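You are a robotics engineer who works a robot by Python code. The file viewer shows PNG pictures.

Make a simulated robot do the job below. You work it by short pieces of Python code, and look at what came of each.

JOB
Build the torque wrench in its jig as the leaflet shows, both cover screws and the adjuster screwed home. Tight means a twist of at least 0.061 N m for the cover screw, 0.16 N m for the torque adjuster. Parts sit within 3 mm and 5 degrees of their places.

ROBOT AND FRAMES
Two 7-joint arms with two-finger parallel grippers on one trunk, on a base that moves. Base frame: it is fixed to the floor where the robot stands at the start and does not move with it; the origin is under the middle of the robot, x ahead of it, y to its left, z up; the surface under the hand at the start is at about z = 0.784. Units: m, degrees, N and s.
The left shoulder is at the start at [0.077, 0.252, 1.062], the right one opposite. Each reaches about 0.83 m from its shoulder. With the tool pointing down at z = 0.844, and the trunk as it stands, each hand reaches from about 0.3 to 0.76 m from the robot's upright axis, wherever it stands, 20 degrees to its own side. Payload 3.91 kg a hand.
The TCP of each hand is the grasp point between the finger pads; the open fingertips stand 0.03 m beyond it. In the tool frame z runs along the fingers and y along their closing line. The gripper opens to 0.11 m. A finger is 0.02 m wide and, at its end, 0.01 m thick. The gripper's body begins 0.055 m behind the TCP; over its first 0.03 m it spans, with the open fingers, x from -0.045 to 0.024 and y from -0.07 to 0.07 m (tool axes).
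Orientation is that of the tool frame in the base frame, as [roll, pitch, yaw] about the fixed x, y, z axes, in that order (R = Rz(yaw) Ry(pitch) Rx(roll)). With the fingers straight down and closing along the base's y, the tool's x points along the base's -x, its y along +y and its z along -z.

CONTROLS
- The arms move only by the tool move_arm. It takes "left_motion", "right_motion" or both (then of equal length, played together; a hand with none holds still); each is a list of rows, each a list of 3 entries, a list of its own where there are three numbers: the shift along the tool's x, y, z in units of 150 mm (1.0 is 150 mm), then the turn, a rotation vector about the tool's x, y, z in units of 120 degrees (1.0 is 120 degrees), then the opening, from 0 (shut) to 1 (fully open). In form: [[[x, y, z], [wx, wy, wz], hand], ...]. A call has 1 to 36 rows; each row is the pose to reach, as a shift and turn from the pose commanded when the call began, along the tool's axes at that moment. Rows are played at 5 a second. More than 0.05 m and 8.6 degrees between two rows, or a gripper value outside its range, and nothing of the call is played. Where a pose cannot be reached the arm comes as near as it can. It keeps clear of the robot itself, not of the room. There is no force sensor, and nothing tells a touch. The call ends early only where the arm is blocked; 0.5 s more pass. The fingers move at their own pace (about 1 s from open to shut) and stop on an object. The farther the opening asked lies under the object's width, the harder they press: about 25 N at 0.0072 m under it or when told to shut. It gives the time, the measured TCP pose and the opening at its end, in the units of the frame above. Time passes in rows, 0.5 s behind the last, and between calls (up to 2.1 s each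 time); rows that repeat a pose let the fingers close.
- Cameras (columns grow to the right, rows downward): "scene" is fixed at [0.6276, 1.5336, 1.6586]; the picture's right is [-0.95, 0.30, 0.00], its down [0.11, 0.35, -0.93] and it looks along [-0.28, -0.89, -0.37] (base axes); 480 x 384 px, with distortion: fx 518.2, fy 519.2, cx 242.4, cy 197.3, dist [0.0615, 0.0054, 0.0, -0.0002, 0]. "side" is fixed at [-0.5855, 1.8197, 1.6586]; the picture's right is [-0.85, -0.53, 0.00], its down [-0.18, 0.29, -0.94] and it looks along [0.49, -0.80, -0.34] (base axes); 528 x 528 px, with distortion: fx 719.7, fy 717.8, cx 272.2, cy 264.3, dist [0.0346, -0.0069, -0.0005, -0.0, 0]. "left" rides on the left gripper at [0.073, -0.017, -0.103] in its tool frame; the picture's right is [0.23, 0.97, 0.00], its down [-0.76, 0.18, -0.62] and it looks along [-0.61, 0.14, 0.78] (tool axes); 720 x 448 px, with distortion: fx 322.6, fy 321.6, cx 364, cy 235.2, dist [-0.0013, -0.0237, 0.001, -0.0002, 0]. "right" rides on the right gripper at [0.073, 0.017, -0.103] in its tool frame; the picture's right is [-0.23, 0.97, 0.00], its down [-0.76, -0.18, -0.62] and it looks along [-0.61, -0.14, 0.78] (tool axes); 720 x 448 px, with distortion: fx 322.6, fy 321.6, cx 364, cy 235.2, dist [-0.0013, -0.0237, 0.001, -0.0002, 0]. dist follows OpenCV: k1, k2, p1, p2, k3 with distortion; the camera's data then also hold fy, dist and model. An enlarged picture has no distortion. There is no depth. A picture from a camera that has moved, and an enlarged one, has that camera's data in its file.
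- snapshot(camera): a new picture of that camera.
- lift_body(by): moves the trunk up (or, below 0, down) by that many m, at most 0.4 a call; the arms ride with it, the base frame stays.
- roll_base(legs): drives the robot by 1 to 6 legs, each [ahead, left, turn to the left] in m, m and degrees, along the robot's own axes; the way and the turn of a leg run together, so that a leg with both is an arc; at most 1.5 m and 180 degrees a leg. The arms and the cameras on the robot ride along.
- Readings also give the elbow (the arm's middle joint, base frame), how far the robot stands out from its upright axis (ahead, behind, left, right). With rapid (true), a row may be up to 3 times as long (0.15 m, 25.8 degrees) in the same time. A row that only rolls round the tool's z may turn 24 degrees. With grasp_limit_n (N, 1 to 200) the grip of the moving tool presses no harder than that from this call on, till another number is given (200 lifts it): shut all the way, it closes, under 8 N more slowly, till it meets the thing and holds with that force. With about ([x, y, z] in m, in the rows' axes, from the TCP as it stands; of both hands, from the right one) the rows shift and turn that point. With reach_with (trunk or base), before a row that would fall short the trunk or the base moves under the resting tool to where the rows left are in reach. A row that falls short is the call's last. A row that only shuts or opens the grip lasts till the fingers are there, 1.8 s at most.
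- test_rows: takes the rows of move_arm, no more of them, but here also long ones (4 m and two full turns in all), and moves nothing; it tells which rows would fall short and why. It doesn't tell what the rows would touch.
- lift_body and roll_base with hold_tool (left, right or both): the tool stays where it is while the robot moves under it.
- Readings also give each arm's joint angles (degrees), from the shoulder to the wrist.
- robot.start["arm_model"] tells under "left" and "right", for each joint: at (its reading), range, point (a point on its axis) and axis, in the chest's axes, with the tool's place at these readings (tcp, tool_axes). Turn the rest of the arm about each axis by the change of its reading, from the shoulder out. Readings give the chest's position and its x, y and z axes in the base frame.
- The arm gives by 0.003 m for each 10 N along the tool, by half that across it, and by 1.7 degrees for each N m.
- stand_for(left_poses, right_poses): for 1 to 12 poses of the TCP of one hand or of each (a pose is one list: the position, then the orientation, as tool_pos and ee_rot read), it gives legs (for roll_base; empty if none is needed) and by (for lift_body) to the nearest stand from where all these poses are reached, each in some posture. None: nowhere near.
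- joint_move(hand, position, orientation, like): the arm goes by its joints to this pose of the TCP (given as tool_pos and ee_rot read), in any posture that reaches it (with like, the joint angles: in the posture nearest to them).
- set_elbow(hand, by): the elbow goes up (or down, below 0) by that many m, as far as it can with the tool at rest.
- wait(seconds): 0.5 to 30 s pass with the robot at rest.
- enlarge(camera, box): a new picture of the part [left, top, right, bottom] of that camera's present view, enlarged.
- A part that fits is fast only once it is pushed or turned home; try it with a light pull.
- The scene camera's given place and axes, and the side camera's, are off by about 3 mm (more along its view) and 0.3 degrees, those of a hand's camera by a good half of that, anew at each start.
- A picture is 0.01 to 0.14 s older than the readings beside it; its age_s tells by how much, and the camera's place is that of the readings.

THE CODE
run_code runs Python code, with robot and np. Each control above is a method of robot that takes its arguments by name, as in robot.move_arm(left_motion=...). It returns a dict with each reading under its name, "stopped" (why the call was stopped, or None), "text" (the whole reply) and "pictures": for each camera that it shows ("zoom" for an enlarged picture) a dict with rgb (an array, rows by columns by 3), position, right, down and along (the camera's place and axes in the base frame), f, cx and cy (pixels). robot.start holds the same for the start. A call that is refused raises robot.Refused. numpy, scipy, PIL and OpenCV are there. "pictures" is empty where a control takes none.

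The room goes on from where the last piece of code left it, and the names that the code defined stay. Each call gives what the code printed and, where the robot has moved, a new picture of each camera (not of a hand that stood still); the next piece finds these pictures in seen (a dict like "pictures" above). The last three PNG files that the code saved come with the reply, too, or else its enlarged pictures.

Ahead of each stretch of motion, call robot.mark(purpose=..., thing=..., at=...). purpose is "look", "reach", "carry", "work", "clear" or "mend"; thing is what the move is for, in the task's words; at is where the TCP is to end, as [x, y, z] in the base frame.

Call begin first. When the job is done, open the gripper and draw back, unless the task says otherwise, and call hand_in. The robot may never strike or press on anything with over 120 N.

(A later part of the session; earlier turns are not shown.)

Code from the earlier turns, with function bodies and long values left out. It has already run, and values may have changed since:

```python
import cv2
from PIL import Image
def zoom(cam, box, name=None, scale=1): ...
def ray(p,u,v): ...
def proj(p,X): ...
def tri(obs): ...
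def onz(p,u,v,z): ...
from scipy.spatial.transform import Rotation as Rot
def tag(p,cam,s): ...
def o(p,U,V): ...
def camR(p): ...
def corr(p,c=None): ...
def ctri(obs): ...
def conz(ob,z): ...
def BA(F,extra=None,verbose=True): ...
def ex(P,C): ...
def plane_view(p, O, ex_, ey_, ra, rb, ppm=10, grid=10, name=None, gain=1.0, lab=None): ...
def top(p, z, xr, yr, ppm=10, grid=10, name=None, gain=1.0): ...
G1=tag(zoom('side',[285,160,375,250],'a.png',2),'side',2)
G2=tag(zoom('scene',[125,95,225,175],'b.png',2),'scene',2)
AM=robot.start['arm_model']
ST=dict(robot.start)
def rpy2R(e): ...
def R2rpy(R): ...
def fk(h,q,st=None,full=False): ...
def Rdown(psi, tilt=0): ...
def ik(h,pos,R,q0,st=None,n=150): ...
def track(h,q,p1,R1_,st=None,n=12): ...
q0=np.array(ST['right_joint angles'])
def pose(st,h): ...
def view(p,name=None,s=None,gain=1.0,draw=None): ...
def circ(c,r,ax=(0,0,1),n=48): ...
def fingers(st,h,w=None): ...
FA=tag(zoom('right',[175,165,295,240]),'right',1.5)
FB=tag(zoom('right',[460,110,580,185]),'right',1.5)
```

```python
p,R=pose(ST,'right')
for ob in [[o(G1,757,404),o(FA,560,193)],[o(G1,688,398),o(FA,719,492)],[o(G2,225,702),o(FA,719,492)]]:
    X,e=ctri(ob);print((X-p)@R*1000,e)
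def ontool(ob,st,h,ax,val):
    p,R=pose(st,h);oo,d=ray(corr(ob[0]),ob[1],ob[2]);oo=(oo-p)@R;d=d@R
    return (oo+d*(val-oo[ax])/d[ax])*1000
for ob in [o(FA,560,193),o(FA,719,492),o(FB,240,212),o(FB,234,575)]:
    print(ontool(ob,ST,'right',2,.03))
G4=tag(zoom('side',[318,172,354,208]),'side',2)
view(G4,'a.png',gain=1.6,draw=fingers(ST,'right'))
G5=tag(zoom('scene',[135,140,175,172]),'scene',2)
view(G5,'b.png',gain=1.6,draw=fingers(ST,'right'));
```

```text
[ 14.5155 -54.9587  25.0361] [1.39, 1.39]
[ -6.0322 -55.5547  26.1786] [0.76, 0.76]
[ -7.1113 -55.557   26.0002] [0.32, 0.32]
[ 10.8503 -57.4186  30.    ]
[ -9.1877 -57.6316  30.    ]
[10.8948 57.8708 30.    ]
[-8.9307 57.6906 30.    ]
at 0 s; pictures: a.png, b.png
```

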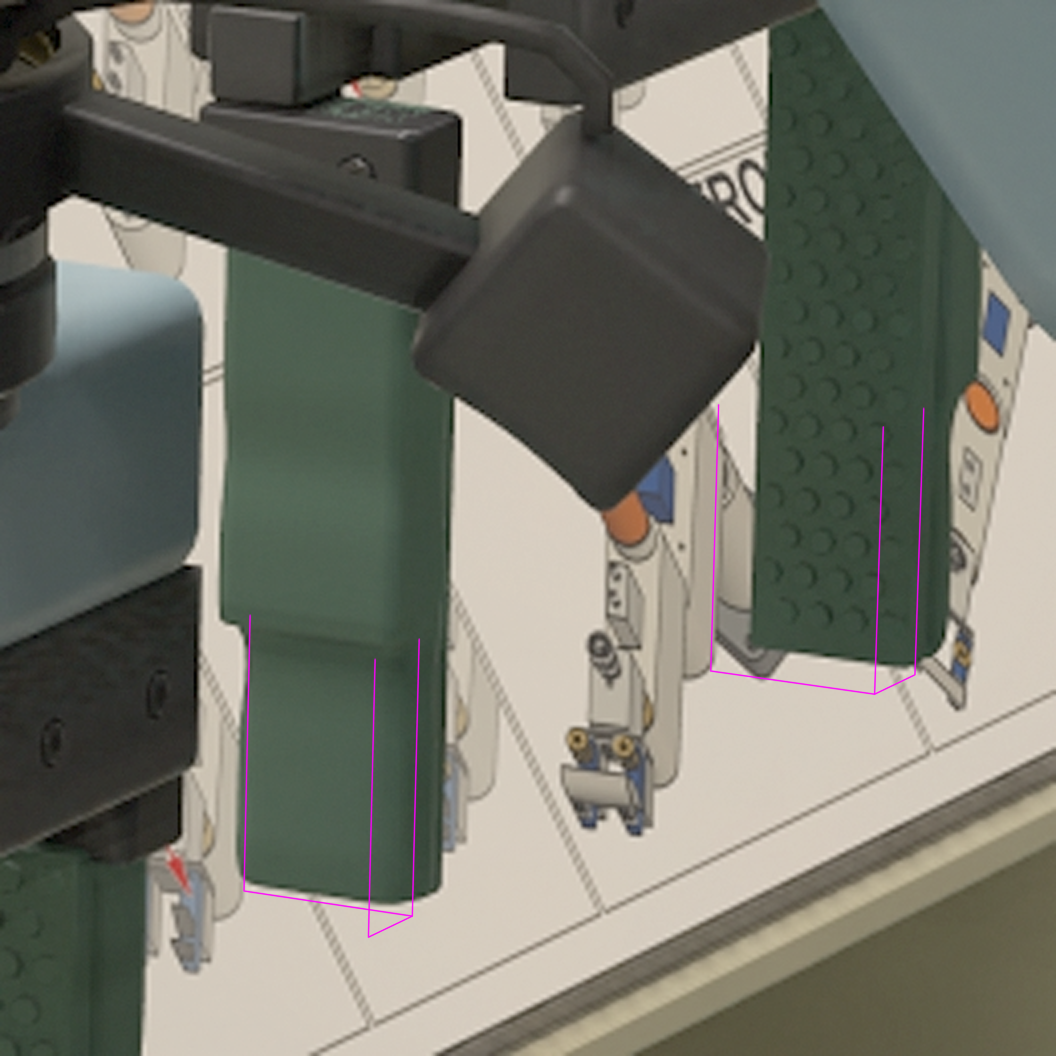

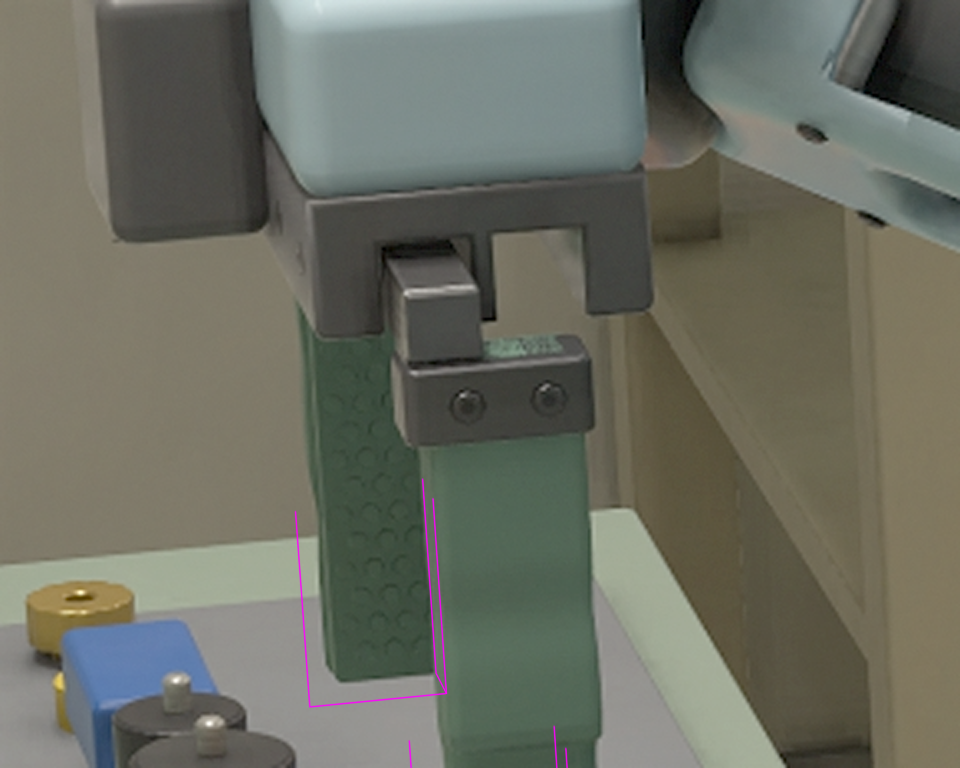

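```python
CMD={h:pose(ST,h) for h in('left','right')}
GR={'left':1.0,'right':1.0}
LOG=[]
def ease(n):
    t=np.arange(1,n+1)/n
    if n<4: return t
    a=min(.35,2.0/n)
    v=1/(1-a)
    return np.where(t<a,v*t*t/(2*a),np.where(t>1-a,1-v*(1-t)**2/(2*a),v*(t-a/2)))
def bez(ctrl,n=400):
    ctrl=np.array(ctrl,float);t=np.linspace(0,1,n)[:,None]
    pts=[np.repeat(c[None],n,0) for c in ctrl]
    while len(pts)>1: pts=[(1-t)*a+t*b for a,b in zip(pts[:-1],pts[1:])]
    return pts[0]
def blend(way,r=.03):
    # polyline with rounded corners
    way=[np.array(w,float) for w in way];out=[way[0][None]]
    for a,b,c in zip(way[:-2],way[1:-1],way[2:]):
        la,lc=np.linalg.norm(b-a),np.linalg.norm(c-b)
        ra,rc=min(r,la*.5),min(r,lc*.5)
        out.append(bez([b+(a-b)/max(la,1e-9)*ra,b,b+(c-b)/max(lc,1e-9)*rc],30))
    out.append(way[-1][None]);return np.concatenate(out)
def plan(h,way,R1=None,g=None,v=.16,rv=None,rwin=(0,1),gwin=(0,1),n=None,start=None,r=.03,w=7.6):
    # way: TCP points after the present one; turn rv (base axes) or to R1 within the share rwin of the time
    p0,R0,g0=start if start else (*CMD[h],GR[h])
    pts=blend([p0]+list(way),r);s=np.r_[0,np.cumsum(np.linalg.norm(np.diff(pts,axis=0),axis=1))]
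    if rv is None: rv=np.zeros(3) if R1 is None else Rot.from_matrix(R1@R0.T).as_rotvec()
    rv=np.array(rv,float);ang=np.degrees(np.linalg.norm(rv))
    if n is None:
        n=max(s[-1]/(v*.2),ang/w/(rwin[1]-rwin[0]),1)
        n=int(np.ceil(n+(2 if n>2 else 0)))
    e=ease(n);out=[]
    for k in range(n):
        p=np.array([np.interp(e[k]*s[-1],s,pts[:,i]) for i in range(3)])
        a=np.clip((e[k]-rwin[0])/(rwin[1]-rwin[0]),0,1);b=np.clip((e[k]-gwin[0])/(gwin[1]-gwin[0]),0,1)
        out.append((p,Rot.from_rotvec(rv*a).as_matrix()@R0,g0 if g is None else g0+(g-g0)*b))
    return out
def rows(h,seq):
    p0,R0=CMD[h]
    return [[list(map(float,(p-p0)@R0/.15)),list(map(float,np.degrees(Rot.from_matrix(R0.T@R).as_rotvec())/120)),float(np.clip(g,0,1))] for p,R,g in seq]
def report(r,hs=('right',)):
    for h in hs:
        p,R=pose(r,h)
        print(h,'t',r['clock'],'pos',p*1000,'err',np.round((p-CMD[h][0])*1000,2),'roterr',np.round(np.degrees(Rot.from_matrix(R@CMD[h][1].T).as_rotvec()),2),'w %.1f'%(r[h+'_gripper_width']*1000),'q',np.round(r[h+'_joint angles']).astype(int),'stopped',r['stopped'])
def play(right=None,left=None,quiet=False,**kw):
    global ST
    seqs={h:s for h,s in(('right',right),('left',left)) if s}
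    N=max(len(s) for s in seqs.values())
    seqs={h:list(s)+[s[-1]]*(N-len(s)) for h,s in seqs.items()}
    k=int(np.ceil(N/36));sz=int(np.ceil(N/k))
    for i in range(0,N,sz):
        r=robot.move_arm(**{h+'_motion':rows(h,s[i:i+sz]) for h,s in seqs.items()},**kw)
        for h,s in seqs.items():
            p,R,g=s[i:i+sz][-1];CMD[h]=(np.array(p),R);GR[h]=g
        ST={k_:v for k_,v in r.items() if k_!='pictures'};LOG.append((dict(CMD),ST))
        if r['stopped']:
            print('STOPPED',r['text']);break
    if not quiet: report(r,seqs)
    return r
def test(right=None,left=None):
    seqs={h:s for h,s in(('right',right),('left',left)) if s}
    for h,s in seqs.items():
        if len(s)>36: s=[s[int(round(i))] for i in np.linspace(0,len(s)-1,36)]
        print(h,len(s),robot.test_rows(**{h+'_motion':rows(h,s)})['text'])
def Rlook(psi,tilt):
    # tool x toward azimuth psi, fingers tilted away from the camera side by tilt
    return Rdown(psi)@Rot.from_euler('y',-tilt,degrees=True).as_matrix()
def fakecam(h,p,R):
    s=1 if h=='right' else -1
    p0,R0=pose(robot.start,h);c=robot.start['pictures'][h];q=dict(c)
    q['position']=p+R@R0.T@(c['position']-p0)
    for k in('right','down','along'):q[k]=R@R0.T@c[k]
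    return q
ql=np.array(ST['left_joint angles'])
for pos,psi,tilt in [((.33,.44,1.10),115,25),((.30,.42,1.08),115,30),((.28,.42,1.06),110,35),((.3,.40,1.08),120,35)]:
    R=Rlook(psi,tilt);q,e=track('left',ql,pos,R)
    print(np.round(q),e,fk('left',q,None,True)[2][3],fk('left',q,None,True)[2][5],proj(fakecam('left',np.array(pos),R),[[.2965,.15,.85],[.70,0.0,.97],[.2965,-.06,.84]]).round())
    test(left=plan('left',[pos],R))
```

```text
[ 114.   97.  -42.  114.  126. -105.  -34.] 1.1268503918769172e-06 [0.06   0.5838 1.0865] [0.2961 0.5128 1.2722] [[233. 126.]
 [383. 300.]
 [201. 185.]]
left 12 every row is in reach
[118. 107. -50. 122. 132. -96. -38.] 1.1366171454808478e-06 [0.0037 0.5759 1.0871] [0.2599 0.5061 1.2445] [[259. 117.]
 [402. 288.]
 [221. 173.]]
left 12 every row is in reach
[121. 114. -58. 124. 137. -92. -48.] 1.12667303567122e-06 [-0.0314  0.5662  1.0807] [0.2428 0.5224 1.2156] [[290. 121.]
 [435. 279.]
 [256. 171.]]
left 13 every row is in reach
[120. 110. -52. 126. 134. -88. -33.] 1.0985652799873337e-06 [-0.012   0.5721  1.0842] [0.2456 0.4944 1.2356] [[249.  75.]
 [389. 262.]
 [203. 134.]]
left 12 every row is in reach
at 0 s; pictures: scene, side
```

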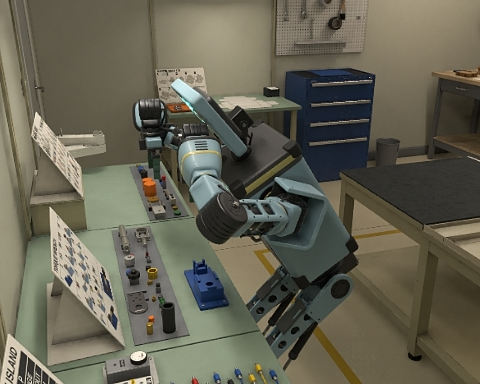

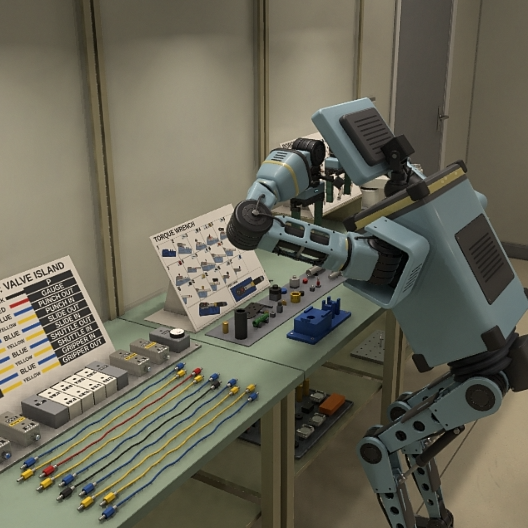

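```python
def freepx(uv):
    u,v=uv
    if u<25 or u>695 or v<20: return False
    if v<105: return True
    if 270<u<455 and v<235+ (u-270)*.14: return True
    if u>520 and v<190+(u-520)*.5 and v<260: return True
    if u<130 and v<170: return True
    return False
res=[]
for x in (.22,.27,.32):
  for y in (.38,.42):
    for z in (.94,.99):
      for psi in (110,125,140,155):
        for tilt in (20,35,50,60):
          R=Rlook(psi,tilt);c=fakecam('left',np.array([x,y,z]),R)
          uv=proj(c,[[.2965,.19,.85],[.2965,.12,.85],[.2965,.15,.89],[.70,0.02,.97]])
          ok=[freepx(a) for a in uv]
          if all(ok[:3]):
            q,e=track('left',ql,(x,y,z),R,n=6)
            d=c['position']-[.2965,.15,.85]
            if e<1e-3: res.append((ok[3],x,y,z,psi,tilt,np.round(q),d.round(2),uv.round().tolist()))
for r_ in res: print(*r_)
```

```text
False 0.22 0.38 0.94 110 50 [128. 136. -92. 139. 135. -75. -71.] [-0.13  0.34  0.1 ] [[355.0, 147.0], [330.0, 158.0], [333.0, 188.0], [479.0, 276.0]]
False 0.22 0.38 0.94 110 60 [132. 137. -99. 136. 141. -76. -77.] [-0.13  0.34  0.08] [[363.0, 108.0], [337.0, 116.0], [341.0, 150.0], [486.0, 235.0]]
False 0.22 0.38 0.94 125 50 [131. 143. -92. 144. 130. -69. -60.] [-0.16  0.33  0.1 ] [[304.0, 134.0], [271.0, 142.0], [277.0, 175.0], [405.0, 263.0]]
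True 0.22 0.38 0.94 125 60 [135. 147. -99. 141. 136. -68. -67.] [-0.16  0.33  0.08] [[309.0, 94.0], [276.0, 99.0], [283.0, 136.0], [413.0, 219.0]]
False 0.22 0.38 0.99 110 35 [128. 129. -73. 142. 134. -85. -52.] [-0.13  0.34  0.18] [[351.0, 161.0], [326.0, 181.0], [330.0, 203.0], [475.0, 316.0]]
False 0.22 0.38 0.99 110 50 [133. 133. -83. 138. 141. -82. -62.] [-0.13  0.34  0.15] [[363.0, 101.0], [337.0, 119.0], [341.0, 145.0], [483.0, 253.0]]
False 0.22 0.38 0.99 110 60 [138. 136. -90. 136. 145. -81. -67.] [-0.13  0.34  0.13] [[374.0, 56.0], [345.0, 72.0], [349.0, 104.0], [492.0, 211.0]]
True 0.22 0.38 0.99 125 50 [138. 140. -82. 143. 135. -77. -49.] [-0.16  0.33  0.15] [[313.0, 86.0], [279.0, 101.0], [286.0, 130.0], [409.0, 241.0]]
True 0.22 0.38 0.99 125 60 [142. 144. -89. 141. 140. -75. -55.] [-0.16  0.33  0.13] [[319.0, 39.0], [283.0, 53.0], [291.0, 87.0], [418.0, 197.0]]
False 0.22 0.42 0.94 110 50 [132. 135. -93. 131. 135. -82. -74.] [-0.13  0.38  0.1 ] [[340.0, 154.0], [318.0, 163.0], [321.0, 190.0], [465.0, 273.0]]
False 0.22 0.42 0.94 110 60 [136. 136. -99. 128. 141. -83. -78.] [-0.13  0.38  0.08] [[347.0, 113.0], [326.0, 120.0], [328.0, 150.0], [472.0, 231.0]]
False 0.22 0.42 0.99 110 35 [130. 129. -75. 135. 132. -90. -58.] [-0.13  0.38  0.18] [[335.0, 173.0], [314.0, 191.0], [317.0, 211.0], [461.0, 316.0]]
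False 0.22 0.42 0.99 110 50 [135. 133. -84. 130. 140. -88. -65.] [-0.13  0.38  0.15] [[347.0, 112.0], [325.0, 127.0], [328.0, 151.0], [468.0, 251.0]]
False 0.22 0.42 0.99 110 60 [140. 135. -91. 128. 145. -88. -69.] [-0.13  0.38  0.13] [[356.0, 66.0], [333.0, 80.0], [336.0, 109.0], [478.0, 209.0]]
True 0.22 0.42 0.99 125 60 [146. 142. -89. 134. 139. -82. -57.] [-0.16  0.37  0.13] [[297.0, 47.0], [267.0, 59.0], [273.0, 91.0], [405.0, 194.0]]
False 0.27 0.38 0.94 110 35 [115. 121. -78. 139. 126. -70. -57.] [-0.08  0.34  0.13] [[301.0, 187.0], [281.0, 205.0], [281.0, 232.0], [457.0, 339.0]]
False 0.27 0.38 0.94 110 50 [122. 125. -90. 135. 136. -67. -70.] [-0.08  0.34  0.1 ] [[310.0, 132.0], [290.0, 146.0], [291.0, 177.0], [462.0, 273.0]]
False 0.27 0.38 0.94 110 60 [127. 126. -98. 132. 143. -67. -77.] [-0.08  0.34  0.08] [[316.0, 92.0], [296.0, 103.0], [297.0, 138.0], [469.0, 232.0]]
False 0.27 0.38 0.99 110 35 [118. 120. -69. 137. 132. -78. -51.] [-0.08  0.34  0.18] [[310.0, 144.0], [289.0, 168.0], [290.0, 190.0], [458.0, 312.0]]
False 0.27 0.38 0.99 110 50 [125. 124. -81. 134. 140. -74. -62.] [-0.08  0.34  0.15] [[319.0, 82.0], [298.0, 104.0], [299.0, 131.0], [466.0, 249.0]]
False 0.27 0.38 0.99 110 60 [130. 126. -89. 132. 146. -72. -69.] [-0.08  0.34  0.13] [[325.0, 35.0], [304.0, 57.0], [305.0, 89.0], [475.0, 208.0]]
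False 0.27 0.42 0.94 110 50 [125. 125. -91. 128. 137. -74. -74.] [-0.08  0.38  0.1 ] [[298.0, 140.0], [282.0, 152.0], [282.0, 180.0], [448.0, 271.0]]
False 0.27 0.42 0.94 110 60 [130. 126. -99. 124. 143. -74. -80.] [-0.08  0.38  0.08] [[303.0, 99.0], [287.0, 108.0], [288.0, 140.0], [455.0, 228.0]]
True 0.27 0.42 0.94 140 60 [136. 142. -99. 139. 128. -56. -55.] [-0.13  0.34  0.08] [[169.0, 52.0], [133.0, 58.0], [142.0, 102.0], [316.0, 200.0]]
False 0.27 0.42 0.99 110 35 [120. 121. -72. 130. 131. -83. -57.] [-0.08  0.38  0.18] [[297.0, 159.0], [280.0, 179.0], [280.0, 200.0], [443.0, 312.0]]
True 0.27 0.42 0.99 110 50 [127. 124. -82. 127. 140. -80. -66.] [-0.08  0.38  0.15] [[306.0, 96.0], [289.0, 114.0], [290.0, 139.0], [451.0, 247.0]]
False 0.27 0.42 0.99 110 60 [132. 126. -90. 125. 146. -79. -72.] [-0.08  0.38  0.13] [[312.0, 48.0], [294.0, 66.0], [295.0, 96.0], [461.0, 205.0]]
True 0.27 0.42 0.99 125 60 [138. 133. -91. 131. 139. -71. -59.] [-0.11  0.37  0.13] [[250.0, 24.0], [224.0, 40.0], [228.0, 74.0], [390.0, 191.0]]
True 0.27 0.42 0.99 140 50 [136. 136. -83. 139. 125. -67. -37.] [-0.13  0.34  0.15] [[184.0, 40.0], [146.0, 55.0], [152.0, 89.0], [312.0, 223.0]]
False 0.27 0.42 0.99 155 20 [124. 119. -64. 143. 111. -86.   2.] [-0.13  0.3   0.21] [[123.0, 121.0], [65.0, 133.0], [64.0, 160.0], [201.0, 359.0]]
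False 0.32 0.38 0.94 140 50 [119. 126. -88. 144. 116. -43. -34.] [-0.08  0.3   0.1 ] [[129.0, 53.0], [91.0, 70.0], [93.0, 115.0], [307.0, 247.0]]
True 0.32 0.38 0.99 125 50 [122. 120. -79. 135. 132. -60. -47.] [-0.06  0.33  0.15] [[211.0, 30.0], [187.0, 57.0], [187.0, 89.0], [378.0, 234.0]]
False 0.32 0.38 0.99 140 35 [117. 117. -66. 142. 115. -66. -14.] [-0.08  0.3   0.18] [[157.0, 54.0], [115.0, 80.0], [114.0, 109.0], [298.0, 290.0]]
False 0.32 0.38 0.99 155 20 [115. 105. -58. 143. 106. -84.  15.] [-0.08  0.26  0.21] [[112.0, 58.0], [46.0, 78.0], [41.0, 103.0], [203.0, 353.0]]
False 0.32 0.42 0.94 140 50 [124. 127. -91. 137. 120. -50. -42.] [-0.08  0.34  0.1 ] [[106.0, 64.0], [74.0, 78.0], [75.0, 120.0], [292.0, 244.0]]
True 0.32 0.42 0.94 140 60 [ 132.  131. -100.  135.  127.  -47.  -52.] [-0.08  0.34  0.08] [[98.0, 23.0], [69.0, 35.0], [73.0, 82.0], [300.0, 198.0]]
True 0.32 0.42 0.99 110 60 [124. 116. -87. 120. 148. -72. -74.] [-0.03  0.38  0.13] [[261.0, 29.0], [251.0, 50.0], [249.0, 81.0], [443.0, 201.0]]
True 0.32 0.42 0.99 125 50 [124. 121. -81. 129. 134. -65. -53.] [-0.06  0.37  0.15] [[196.0, 47.0], [176.0, 69.0], [175.0, 99.0], [365.0, 232.0]]
False 0.32 0.42 0.99 140 35 [119. 119. -70. 135. 117. -69. -23.] [-0.08  0.34  0.18] [[132.0, 70.0], [96.0, 93.0], [93.0, 121.0], [283.0, 289.0]]
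at 0 s; pictures: none, as the robot has not moved
```

```python
sr=plan('right',[(.437,-.2904,.95),(.4371,-.2904,.875)],Rdown(88.45),g=.072/.11,n=16,r=.06,rwin=(0,.9))
sl=plan('left',[(.26,.41,.99)],Rlook(114,55),n=16)
test(right=sr,left=sl)
robot.mark(purpose='reach',thing='ratchet head',at=[.4371,-.2904,.822])
r=play(right=sr,left=sl)
print(r['text'])
```

```text
right 16 every row is in reach
left 16 left hand would fall short: row 7, 8, 9, 10, 11, 12, 13, 14, 15, 16 (row 7: joint 4 at its end (1 is at the shoulder); short by 0.02 m and 6.0 degrees; another posture of the arm reaches the last pose; with reach_with the robot looks for a place from which the rows are in reach)
right t 1.9 pos [ 423.2 -239.4 1020.4] err [-13.9  51.  145.4] roterr [ 0.42  0.06 48.15] w 94.2 q [142  54 -86 119 -69 102 -69] stopped None
left t 1.9 pos [ 304.2  255.2 1064. ] err [  44.2 -154.8   74. ] roterr [20.18 31.21 38.62] w 109.7 q [133  74 -53 144 121 -96  54] stopped None
clock: 1.9
left_tool_pos: [0.3042, 0.2552, 1.064]
left_ee_rot: [-171.8, 19.1, 159.2]
left_gripper_width: 0.1097
left_joint angles: [133.3, 74.5, -52.9, 143.5, 121.2, -96.1, 54.1]
left_elbow: [0.1832, 0.5666, 1.0998]
left hand out of reach, approached as far as the arm can: row 7 (row 7: joint 4 at its end (1 is at the shoulder); short by 0.019 m and 6.0 degrees)
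right_tool_pos: [0.4232, -0.2394, 1.0204]
right_ee_rot: [179.9, -0.4, 136.6]
right_gripper_width: 0.0942
right_joint angles: [142.1, 54.3, -85.6, 119.2, -69.3, 101.8, -69.0]
right_elbow: [0.2803, -0.5072, 1.1375]
left joints allow a turn about the tool's z of: [230.0, -120.0]
right joints allow a turn about the tool's z of: [240.0, -100.0]
trunk travel left (down, up): [-0.325, 0.189]
robot x, y, heading: [-0.002, -0.0002, -0.0]
stands out: [0.478, 0.312, 0.636, 0.571]
chest position: [0.0605, 0.0003, 1.0723]
chest axes: [[0.8449, 0.0, -0.5349], [0.0, 1.0, 0.0001], [0.5349, -0.0001, 0.8449]]
at 2 s; pictures: scene, right, left, side
```

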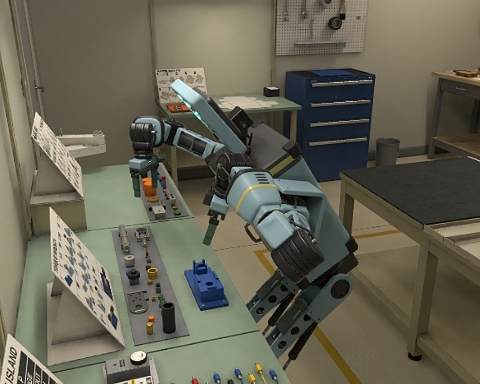

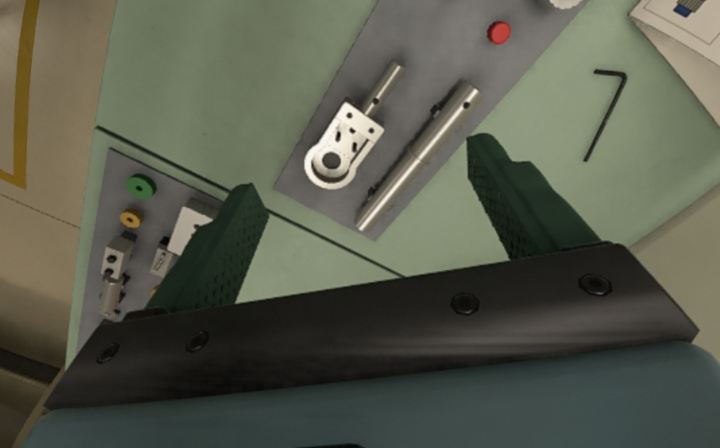

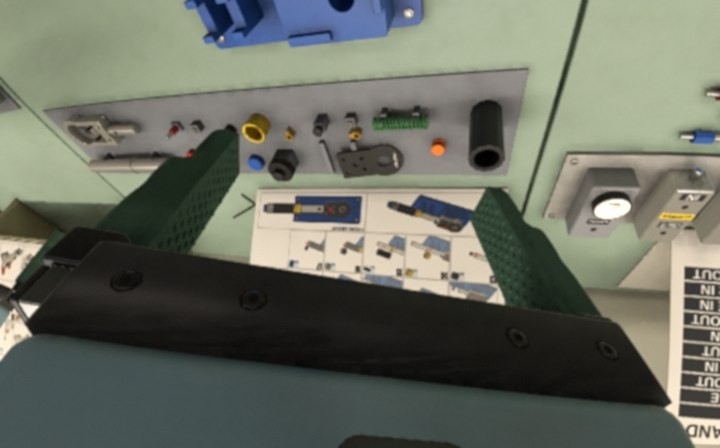

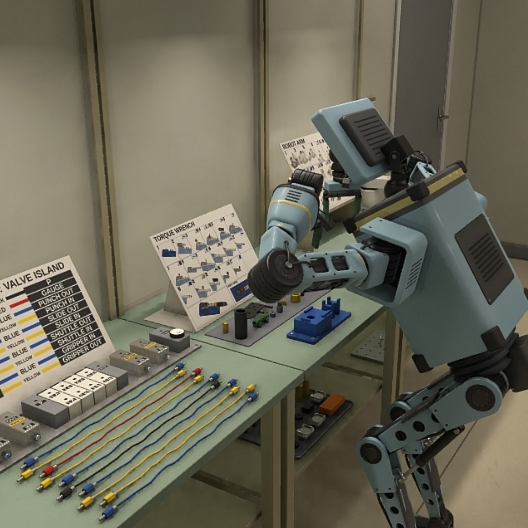

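```python
print(sr[6][0],R2rpy(sr[6][1]),sr[6][2]*.11)
CMD['right']=(sr[6][0],sr[6][1]);GR['right']=sr[6][2]
CMD['left']=pose(ST,'left')
report(r,('right','left'))
ALLP=[]
def Z(cam,box,name=None,s=None,gain=1.0,draw=None):
    p=zoom(cam,box);tag(p,cam,s or (1.5 if cam in('left','right') else 2));p['st']=ST;ALLP.append(p)
    if name:view(p,name,gain=gain,draw=draw)
    return p
def box_at(cam,X,half=None):
    c=dict(robot.snapshot(camera=cam)['pictures'][cam]);c['cam']=cam
    u,v=proj(corr(c),np.array(X,float));H,W=c['rgb'].shape[:2]
    hw=half or W/12;hh=hw*H/W
    u=np.clip(u,hw,W-hw);v=np.clip(v,hh,H-hh)
    return [round(u-hw),round(v-hh),round(u+hw),round(v+hh)]
def ZA(cam,X,name=None,half=None,**k): return Z(cam,box_at(cam,X,half),name,**k)
a=Z('side',[215,205,259,249],'a.png');b=Z('side',[222,228,266,272],'b.png')
E1=Z('right',[285,55,485,180],'c.png')
```

```text
[ 0.4206 -0.2382  1.0193] [-179.979    -0.0527  136.3   ] 0.09371428571428572
right t 1.9 pos [ 423.2 -239.4 1020.4] err [ 2.61 -1.25  1.15] roterr [0.33 0.17 0.3 ] w 94.2 q [142  54 -86 119 -69 102 -69] stopped None
left t 1.9 pos [ 304.2  255.2 1064. ] err [0. 0. 0.] roterr [0. 0. 0.] w 109.7 q [133  74 -53 144 121 -96  54] stopped None
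at 2 s; pictures: a.png, b.png, c.png
```

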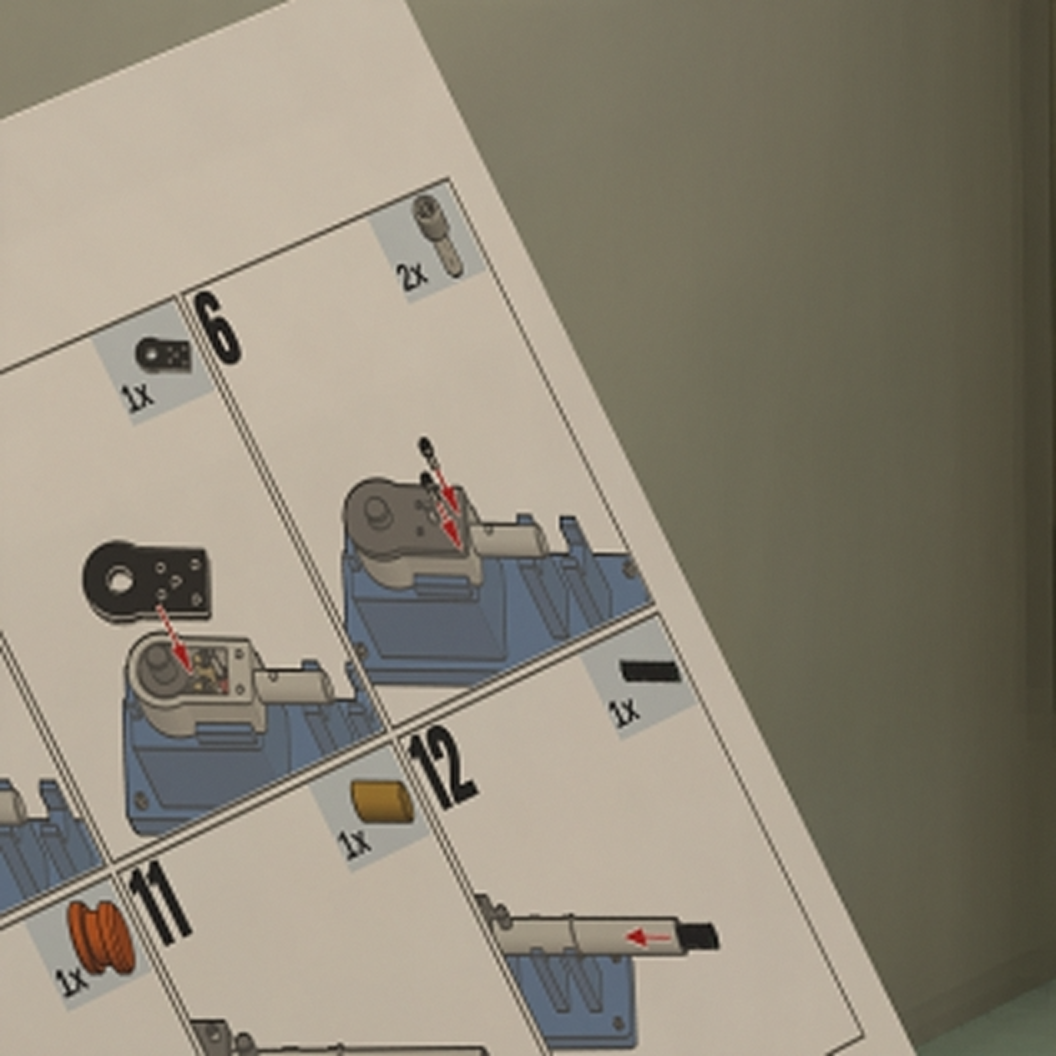

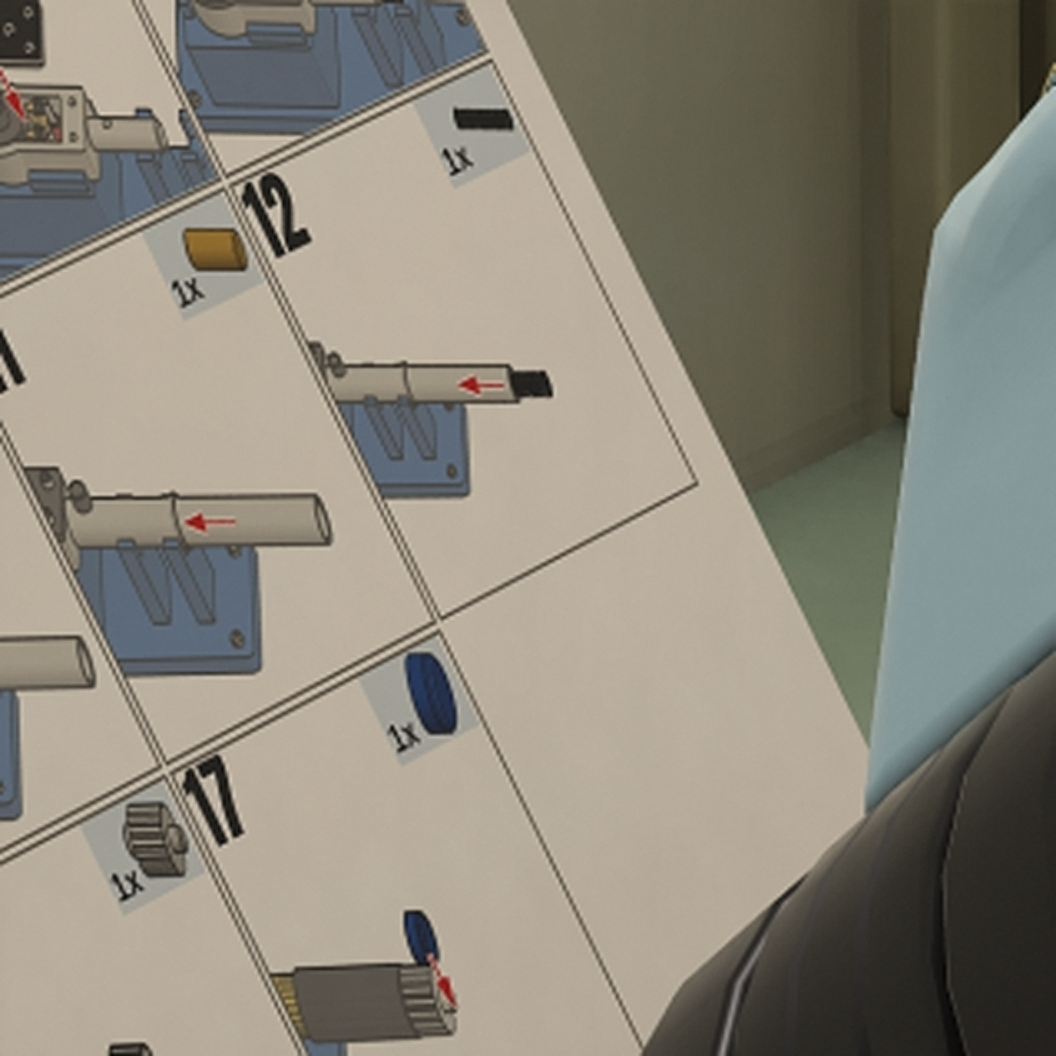

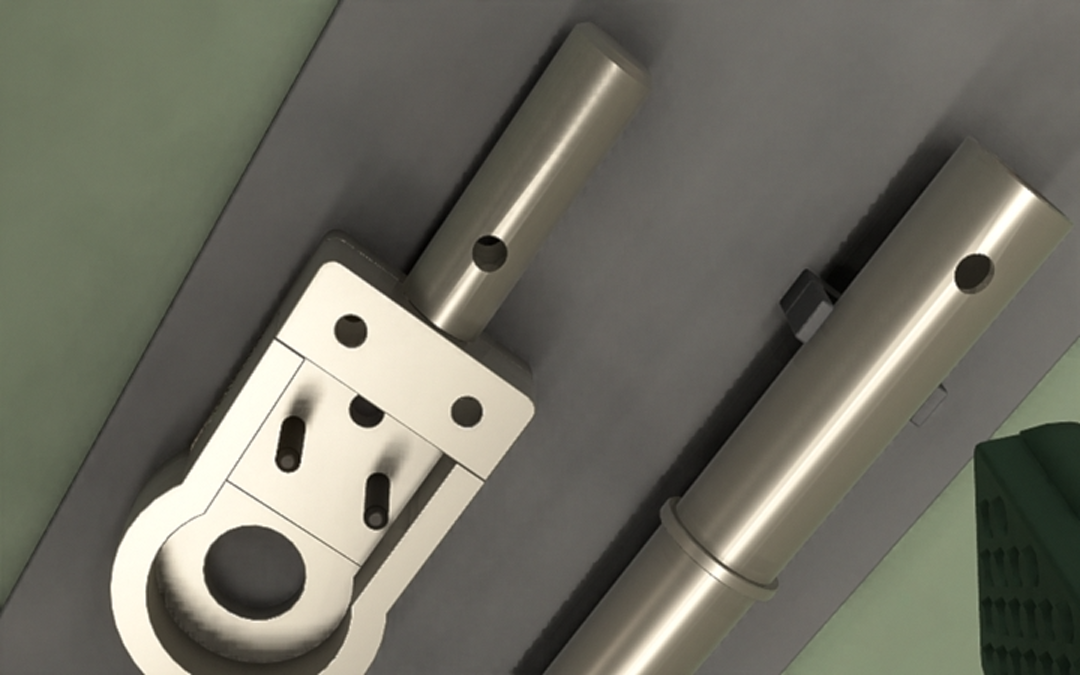

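```python
E2=Z('left',[230,100,380,190],'a.png');E3=Z('left',[370,70,530,180],'b.png');E4=Z('left',[190,0,430,100],'c.png')
E5=Z('right',[440,0,620,110]);E6=Z('right',[200,165,320,240]);E7=Z('right',[440,110,560,185]);E8=Z('right',[290,130,410,205])
for h in('left','right'):
    p,R=fk(h,ST[h+'_joint angles']);print(p*1000,R2rpy(R),ST[h+'_tool_pos'],ST[h+'_ee_rot'])
for way,rw in [([(.33,.36,1.03),(.27,.42,.99)],(0.1,1)),([(.34,.40,1.03),(.28,.43,.99)],(0.2,1))]:
    sl=plan('left',way,Rlook(114,55),n=12,rwin=rw,r=.08);test(left=sl)
```

```text
[ 303.8143  254.5657 1064.0534] [-171.8046   19.0451  159.1532] [0.3042, 0.2552, 1.064] [-171.8, 19.1, 159.2]
[ 421.6465 -238.9205 1021.0808] [-179.9673   -0.3079  136.5527] [0.4232, -0.2394, 1.0204] [179.9, -0.4, 136.6]
left 12 every row is in reach
left 12 every row is in reach
at 2 s; pictures: scene, side, a.png, b.png, c.png
```

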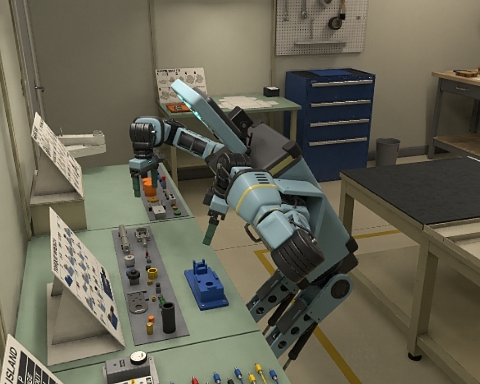

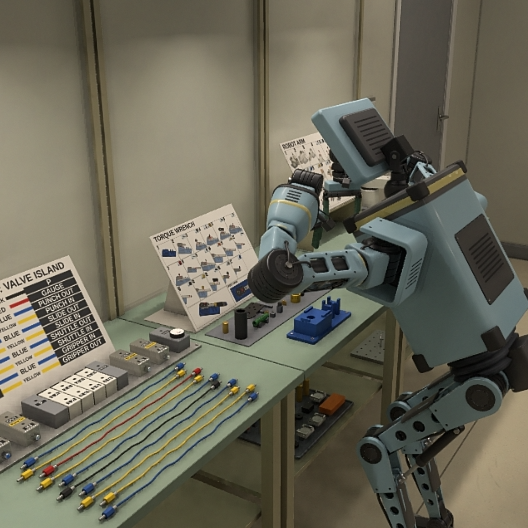

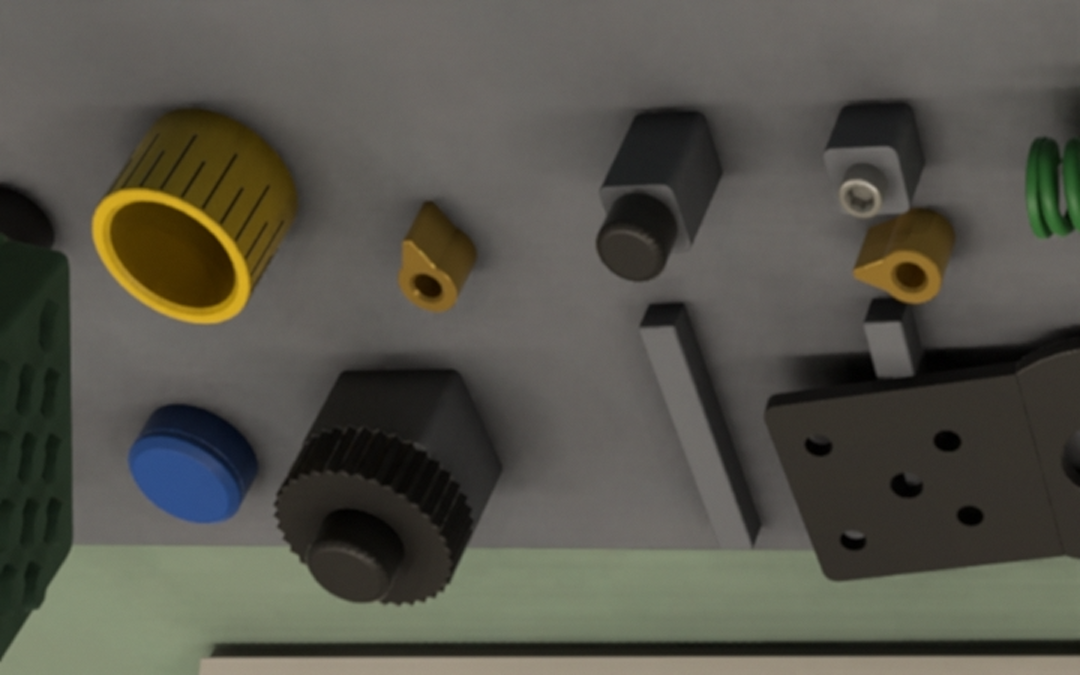

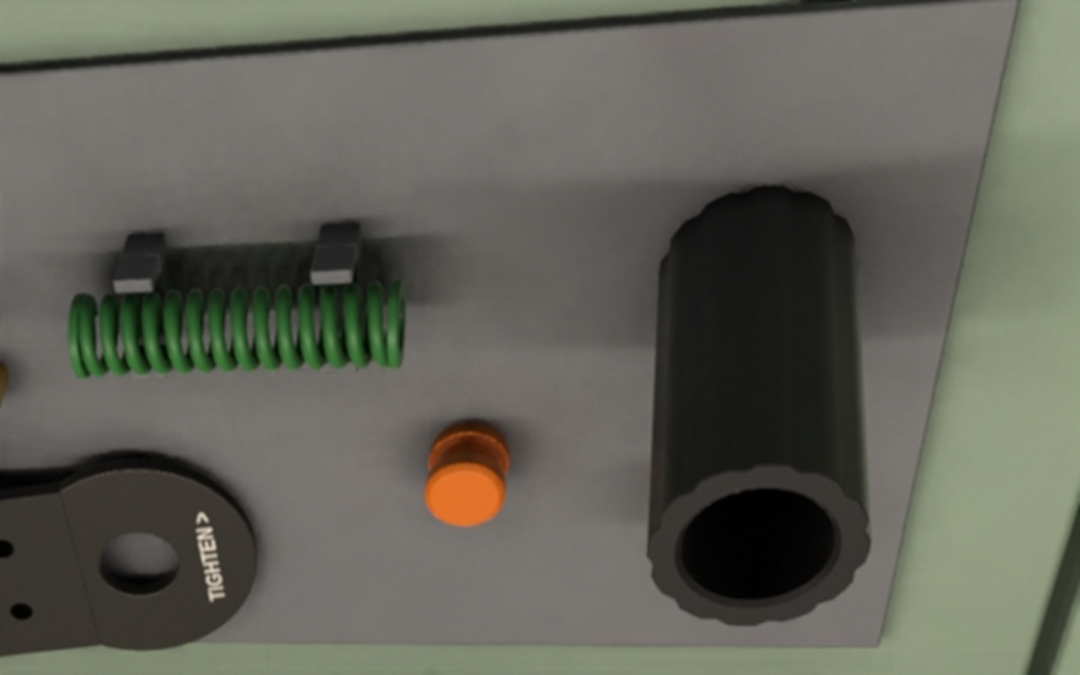

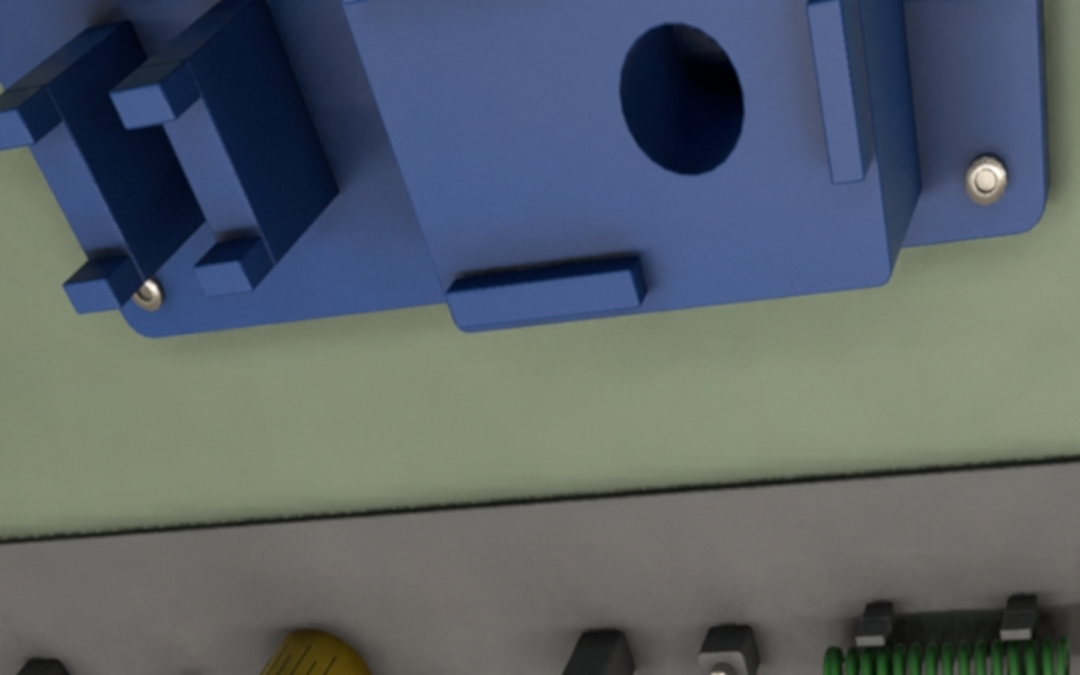

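```python
def test(right=None,left=None):
    seqs={h:s for h,s in(('right',right),('left',left)) if s};ok=True
    for h,s in seqs.items():
        if len(s)>36: s=[s[int(round(i))] for i in np.linspace(0,len(s)-1,36)]
        t=robot.test_rows(**{h+'_motion':rows(h,s)})['text']
        if 'every row is in reach' not in t: ok=False;print(h,len(s),t)
    return ok
def go(right=None,left=None,**kw):
    assert test(right,left),'not in reach'
    return play(right,left,**kw)
sr=plan('right',[(.4361,-.290,.95),(.4361,-.2900,.875)],Rdown(88.45),g=.072/.11,n=12,r=.06,rwin=(0,.9))
sl=plan('left',[(.33,.36,1.03),(.27,.42,.99)],Rlook(114,55),n=12,rwin=(.1,1),r=.08)
r=go(sr,sl)
print(r['text'])
```

```text
right t 4.7 pos [ 437.1 -289.8  877.4] err [1.  0.2 2.4] roterr [0.4  0.09 0.05] w 71.9 q [129  63 -98 122 -88  87 -30] stopped None
left t 4.7 pos [268.  418.6 988.9] err [-2.  -1.4 -1.1] roterr [ 0.23 -0.27  0.19] w 109.7 q [134 127 -88 128 140 -78 -65] stopped None
clock: 4.7
left_tool_pos: [0.268, 0.4186, 0.9889]
left_ee_rot: [179.4, 54.9, 113.7]
left_gripper_width: 0.1097
left_joint angles: [134.0, 126.9, -88.3, 127.8, 140.5, -77.9, -64.7]
left_elbow: [-0.0951, 0.5365, 1.0297]
right_tool_pos: [0.4371, -0.2898, 0.8774]
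right_ee_rot: [-179.9, -0.4, 88.5]
right_gripper_width: 0.0719
right_joint angles: [129.2, 63.4, -97.6, 122.3, -87.8, 87.1, -29.9]
right_elbow: [0.2508, -0.5364, 1.0796]
left joints allow a turn about the tool's z of: [120.0, -260.0]
right joints allow a turn about the tool's z of: [200.0, -140.0]
trunk travel left (down, up): [-0.325, 0.189]
robot x, y, heading: [-0.002, -0.0001, -0.0]
stands out: [0.493, 0.311, 0.64, 0.605]
chest position: [0.0602, -0.0006, 1.0738]
chest axes: [[0.8462, 0.0, -0.5329], [0.0, 1.0, 0.0], [0.5329, 0.0, 0.8462]]
at 5 s; pictures: scene, right, left, side
```

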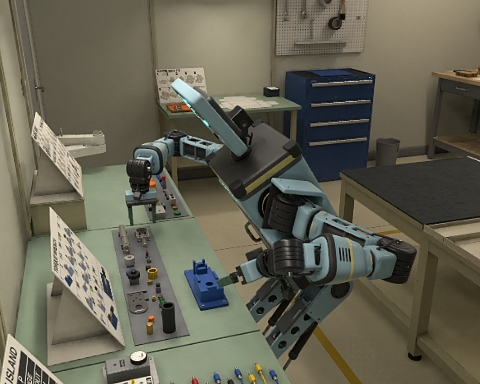

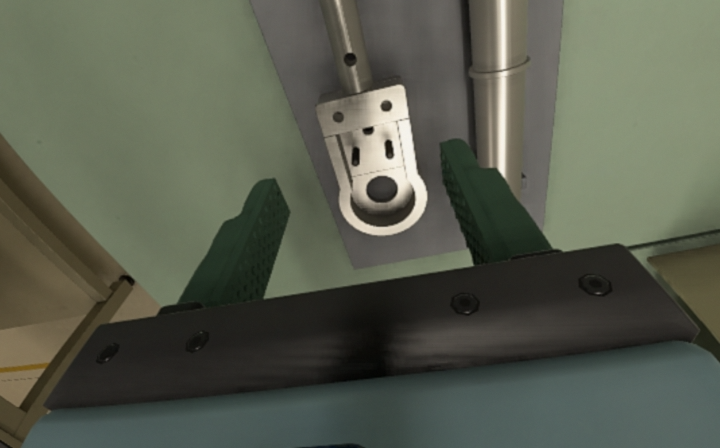

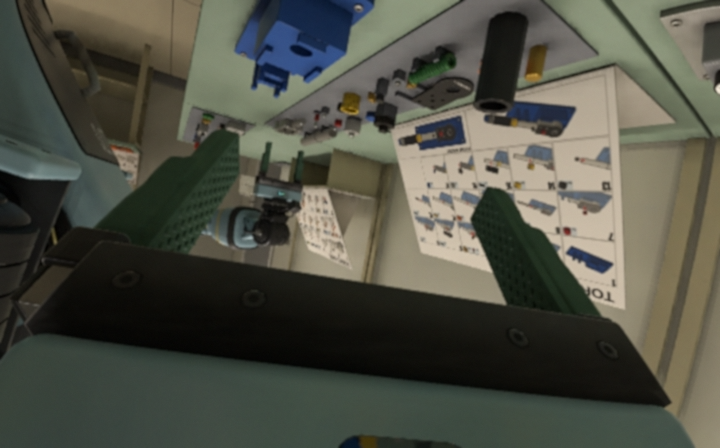

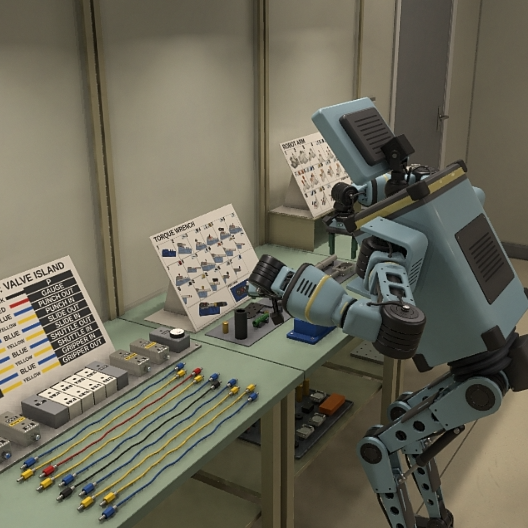

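```python
H1=Z('right',[260,45,560,240],'a.png');H2=Z('left',[225,0,385,100],'b.png');H3=Z('left',[400,185,520,260],None)
Image.fromarray(view(H3)[::-1,::-1]).save('c.png')
H4=Z('right',[225,160,345,235]);H5=Z('right',[400,125,520,200]);H6=Z('left',[330,50,480,145]);H7=Z('scene',[115,185,175,233]);H8=Z('left',[235,125,355,200])
```

```text
at 5 s; pictures: a.png, b.png, c.png
```

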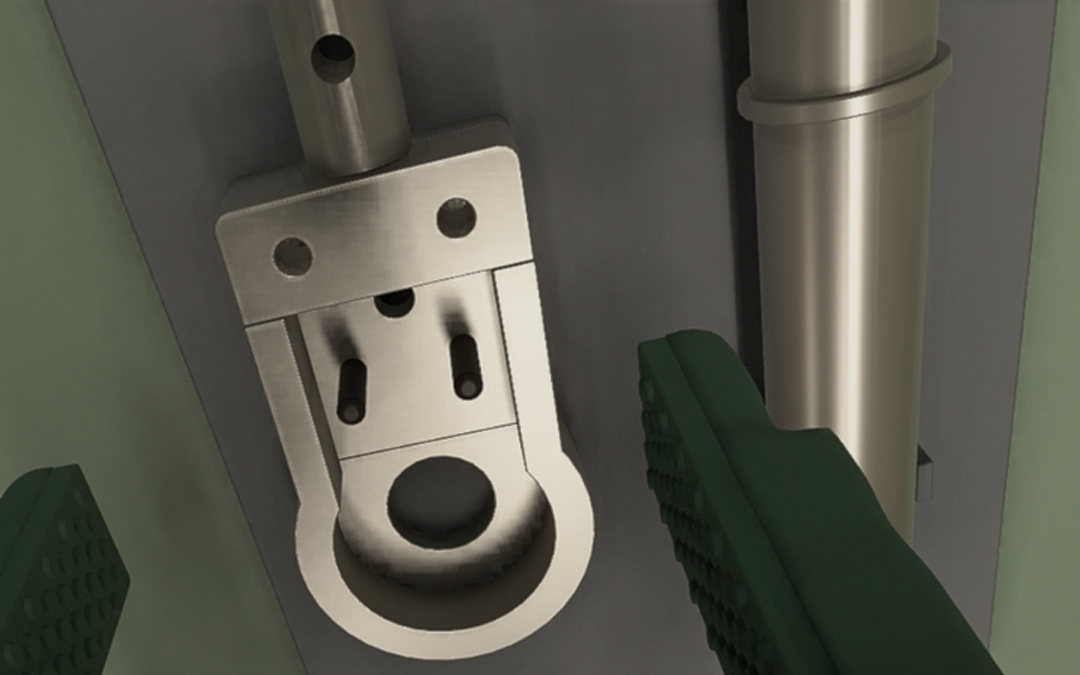

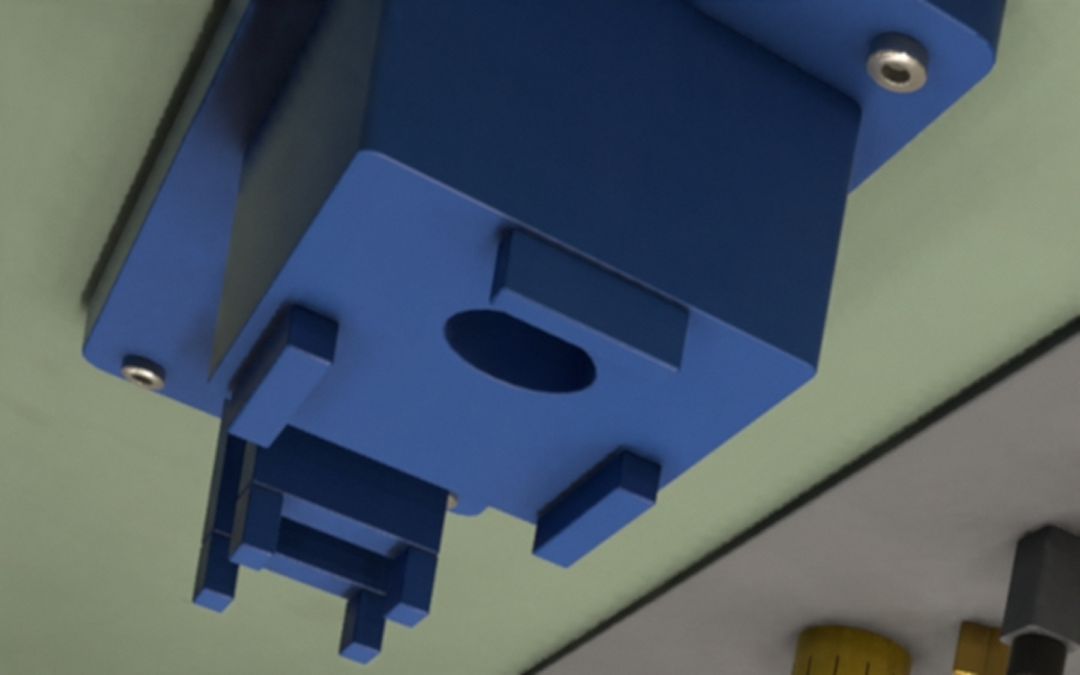

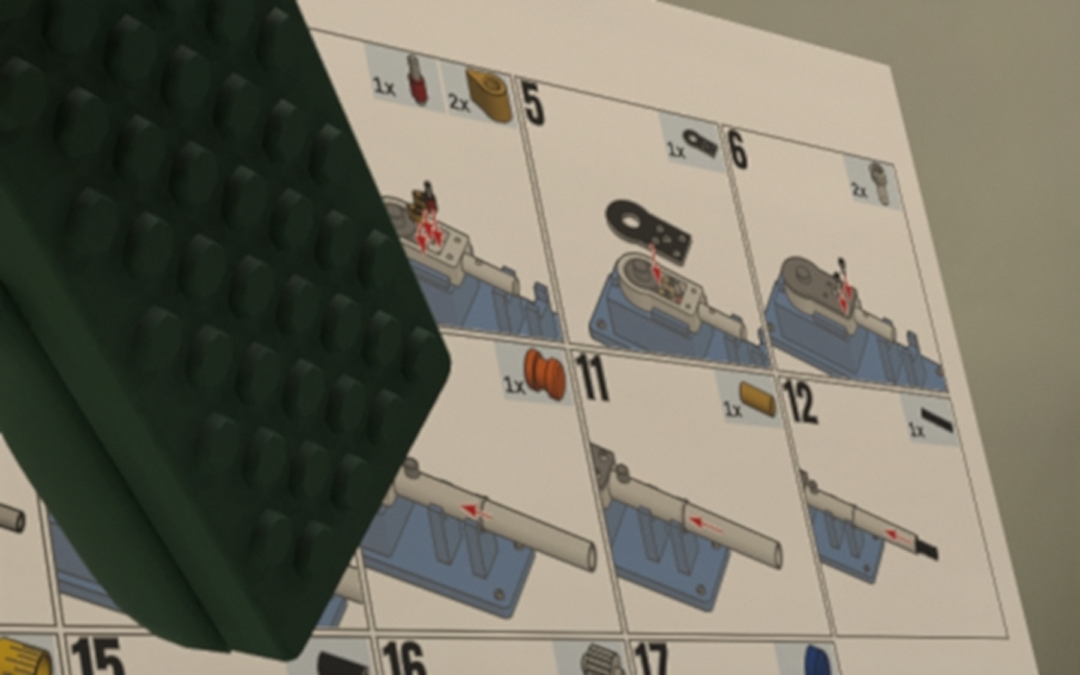

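```python
view(H6,'a.png')
Image.fromarray(np.vstack([np.hstack([view(H4,gain=1.8,s=1),view(H5,gain=1.8,s=1)]),np.hstack([view(E6,gain=1.8,s=1),view(E7,gain=1.8,s=1)])])).save('b.png')
view(H7,'c.png',gain=1.5);
```

```text
at 5 s; pictures: a.png, b.png, c.png
```

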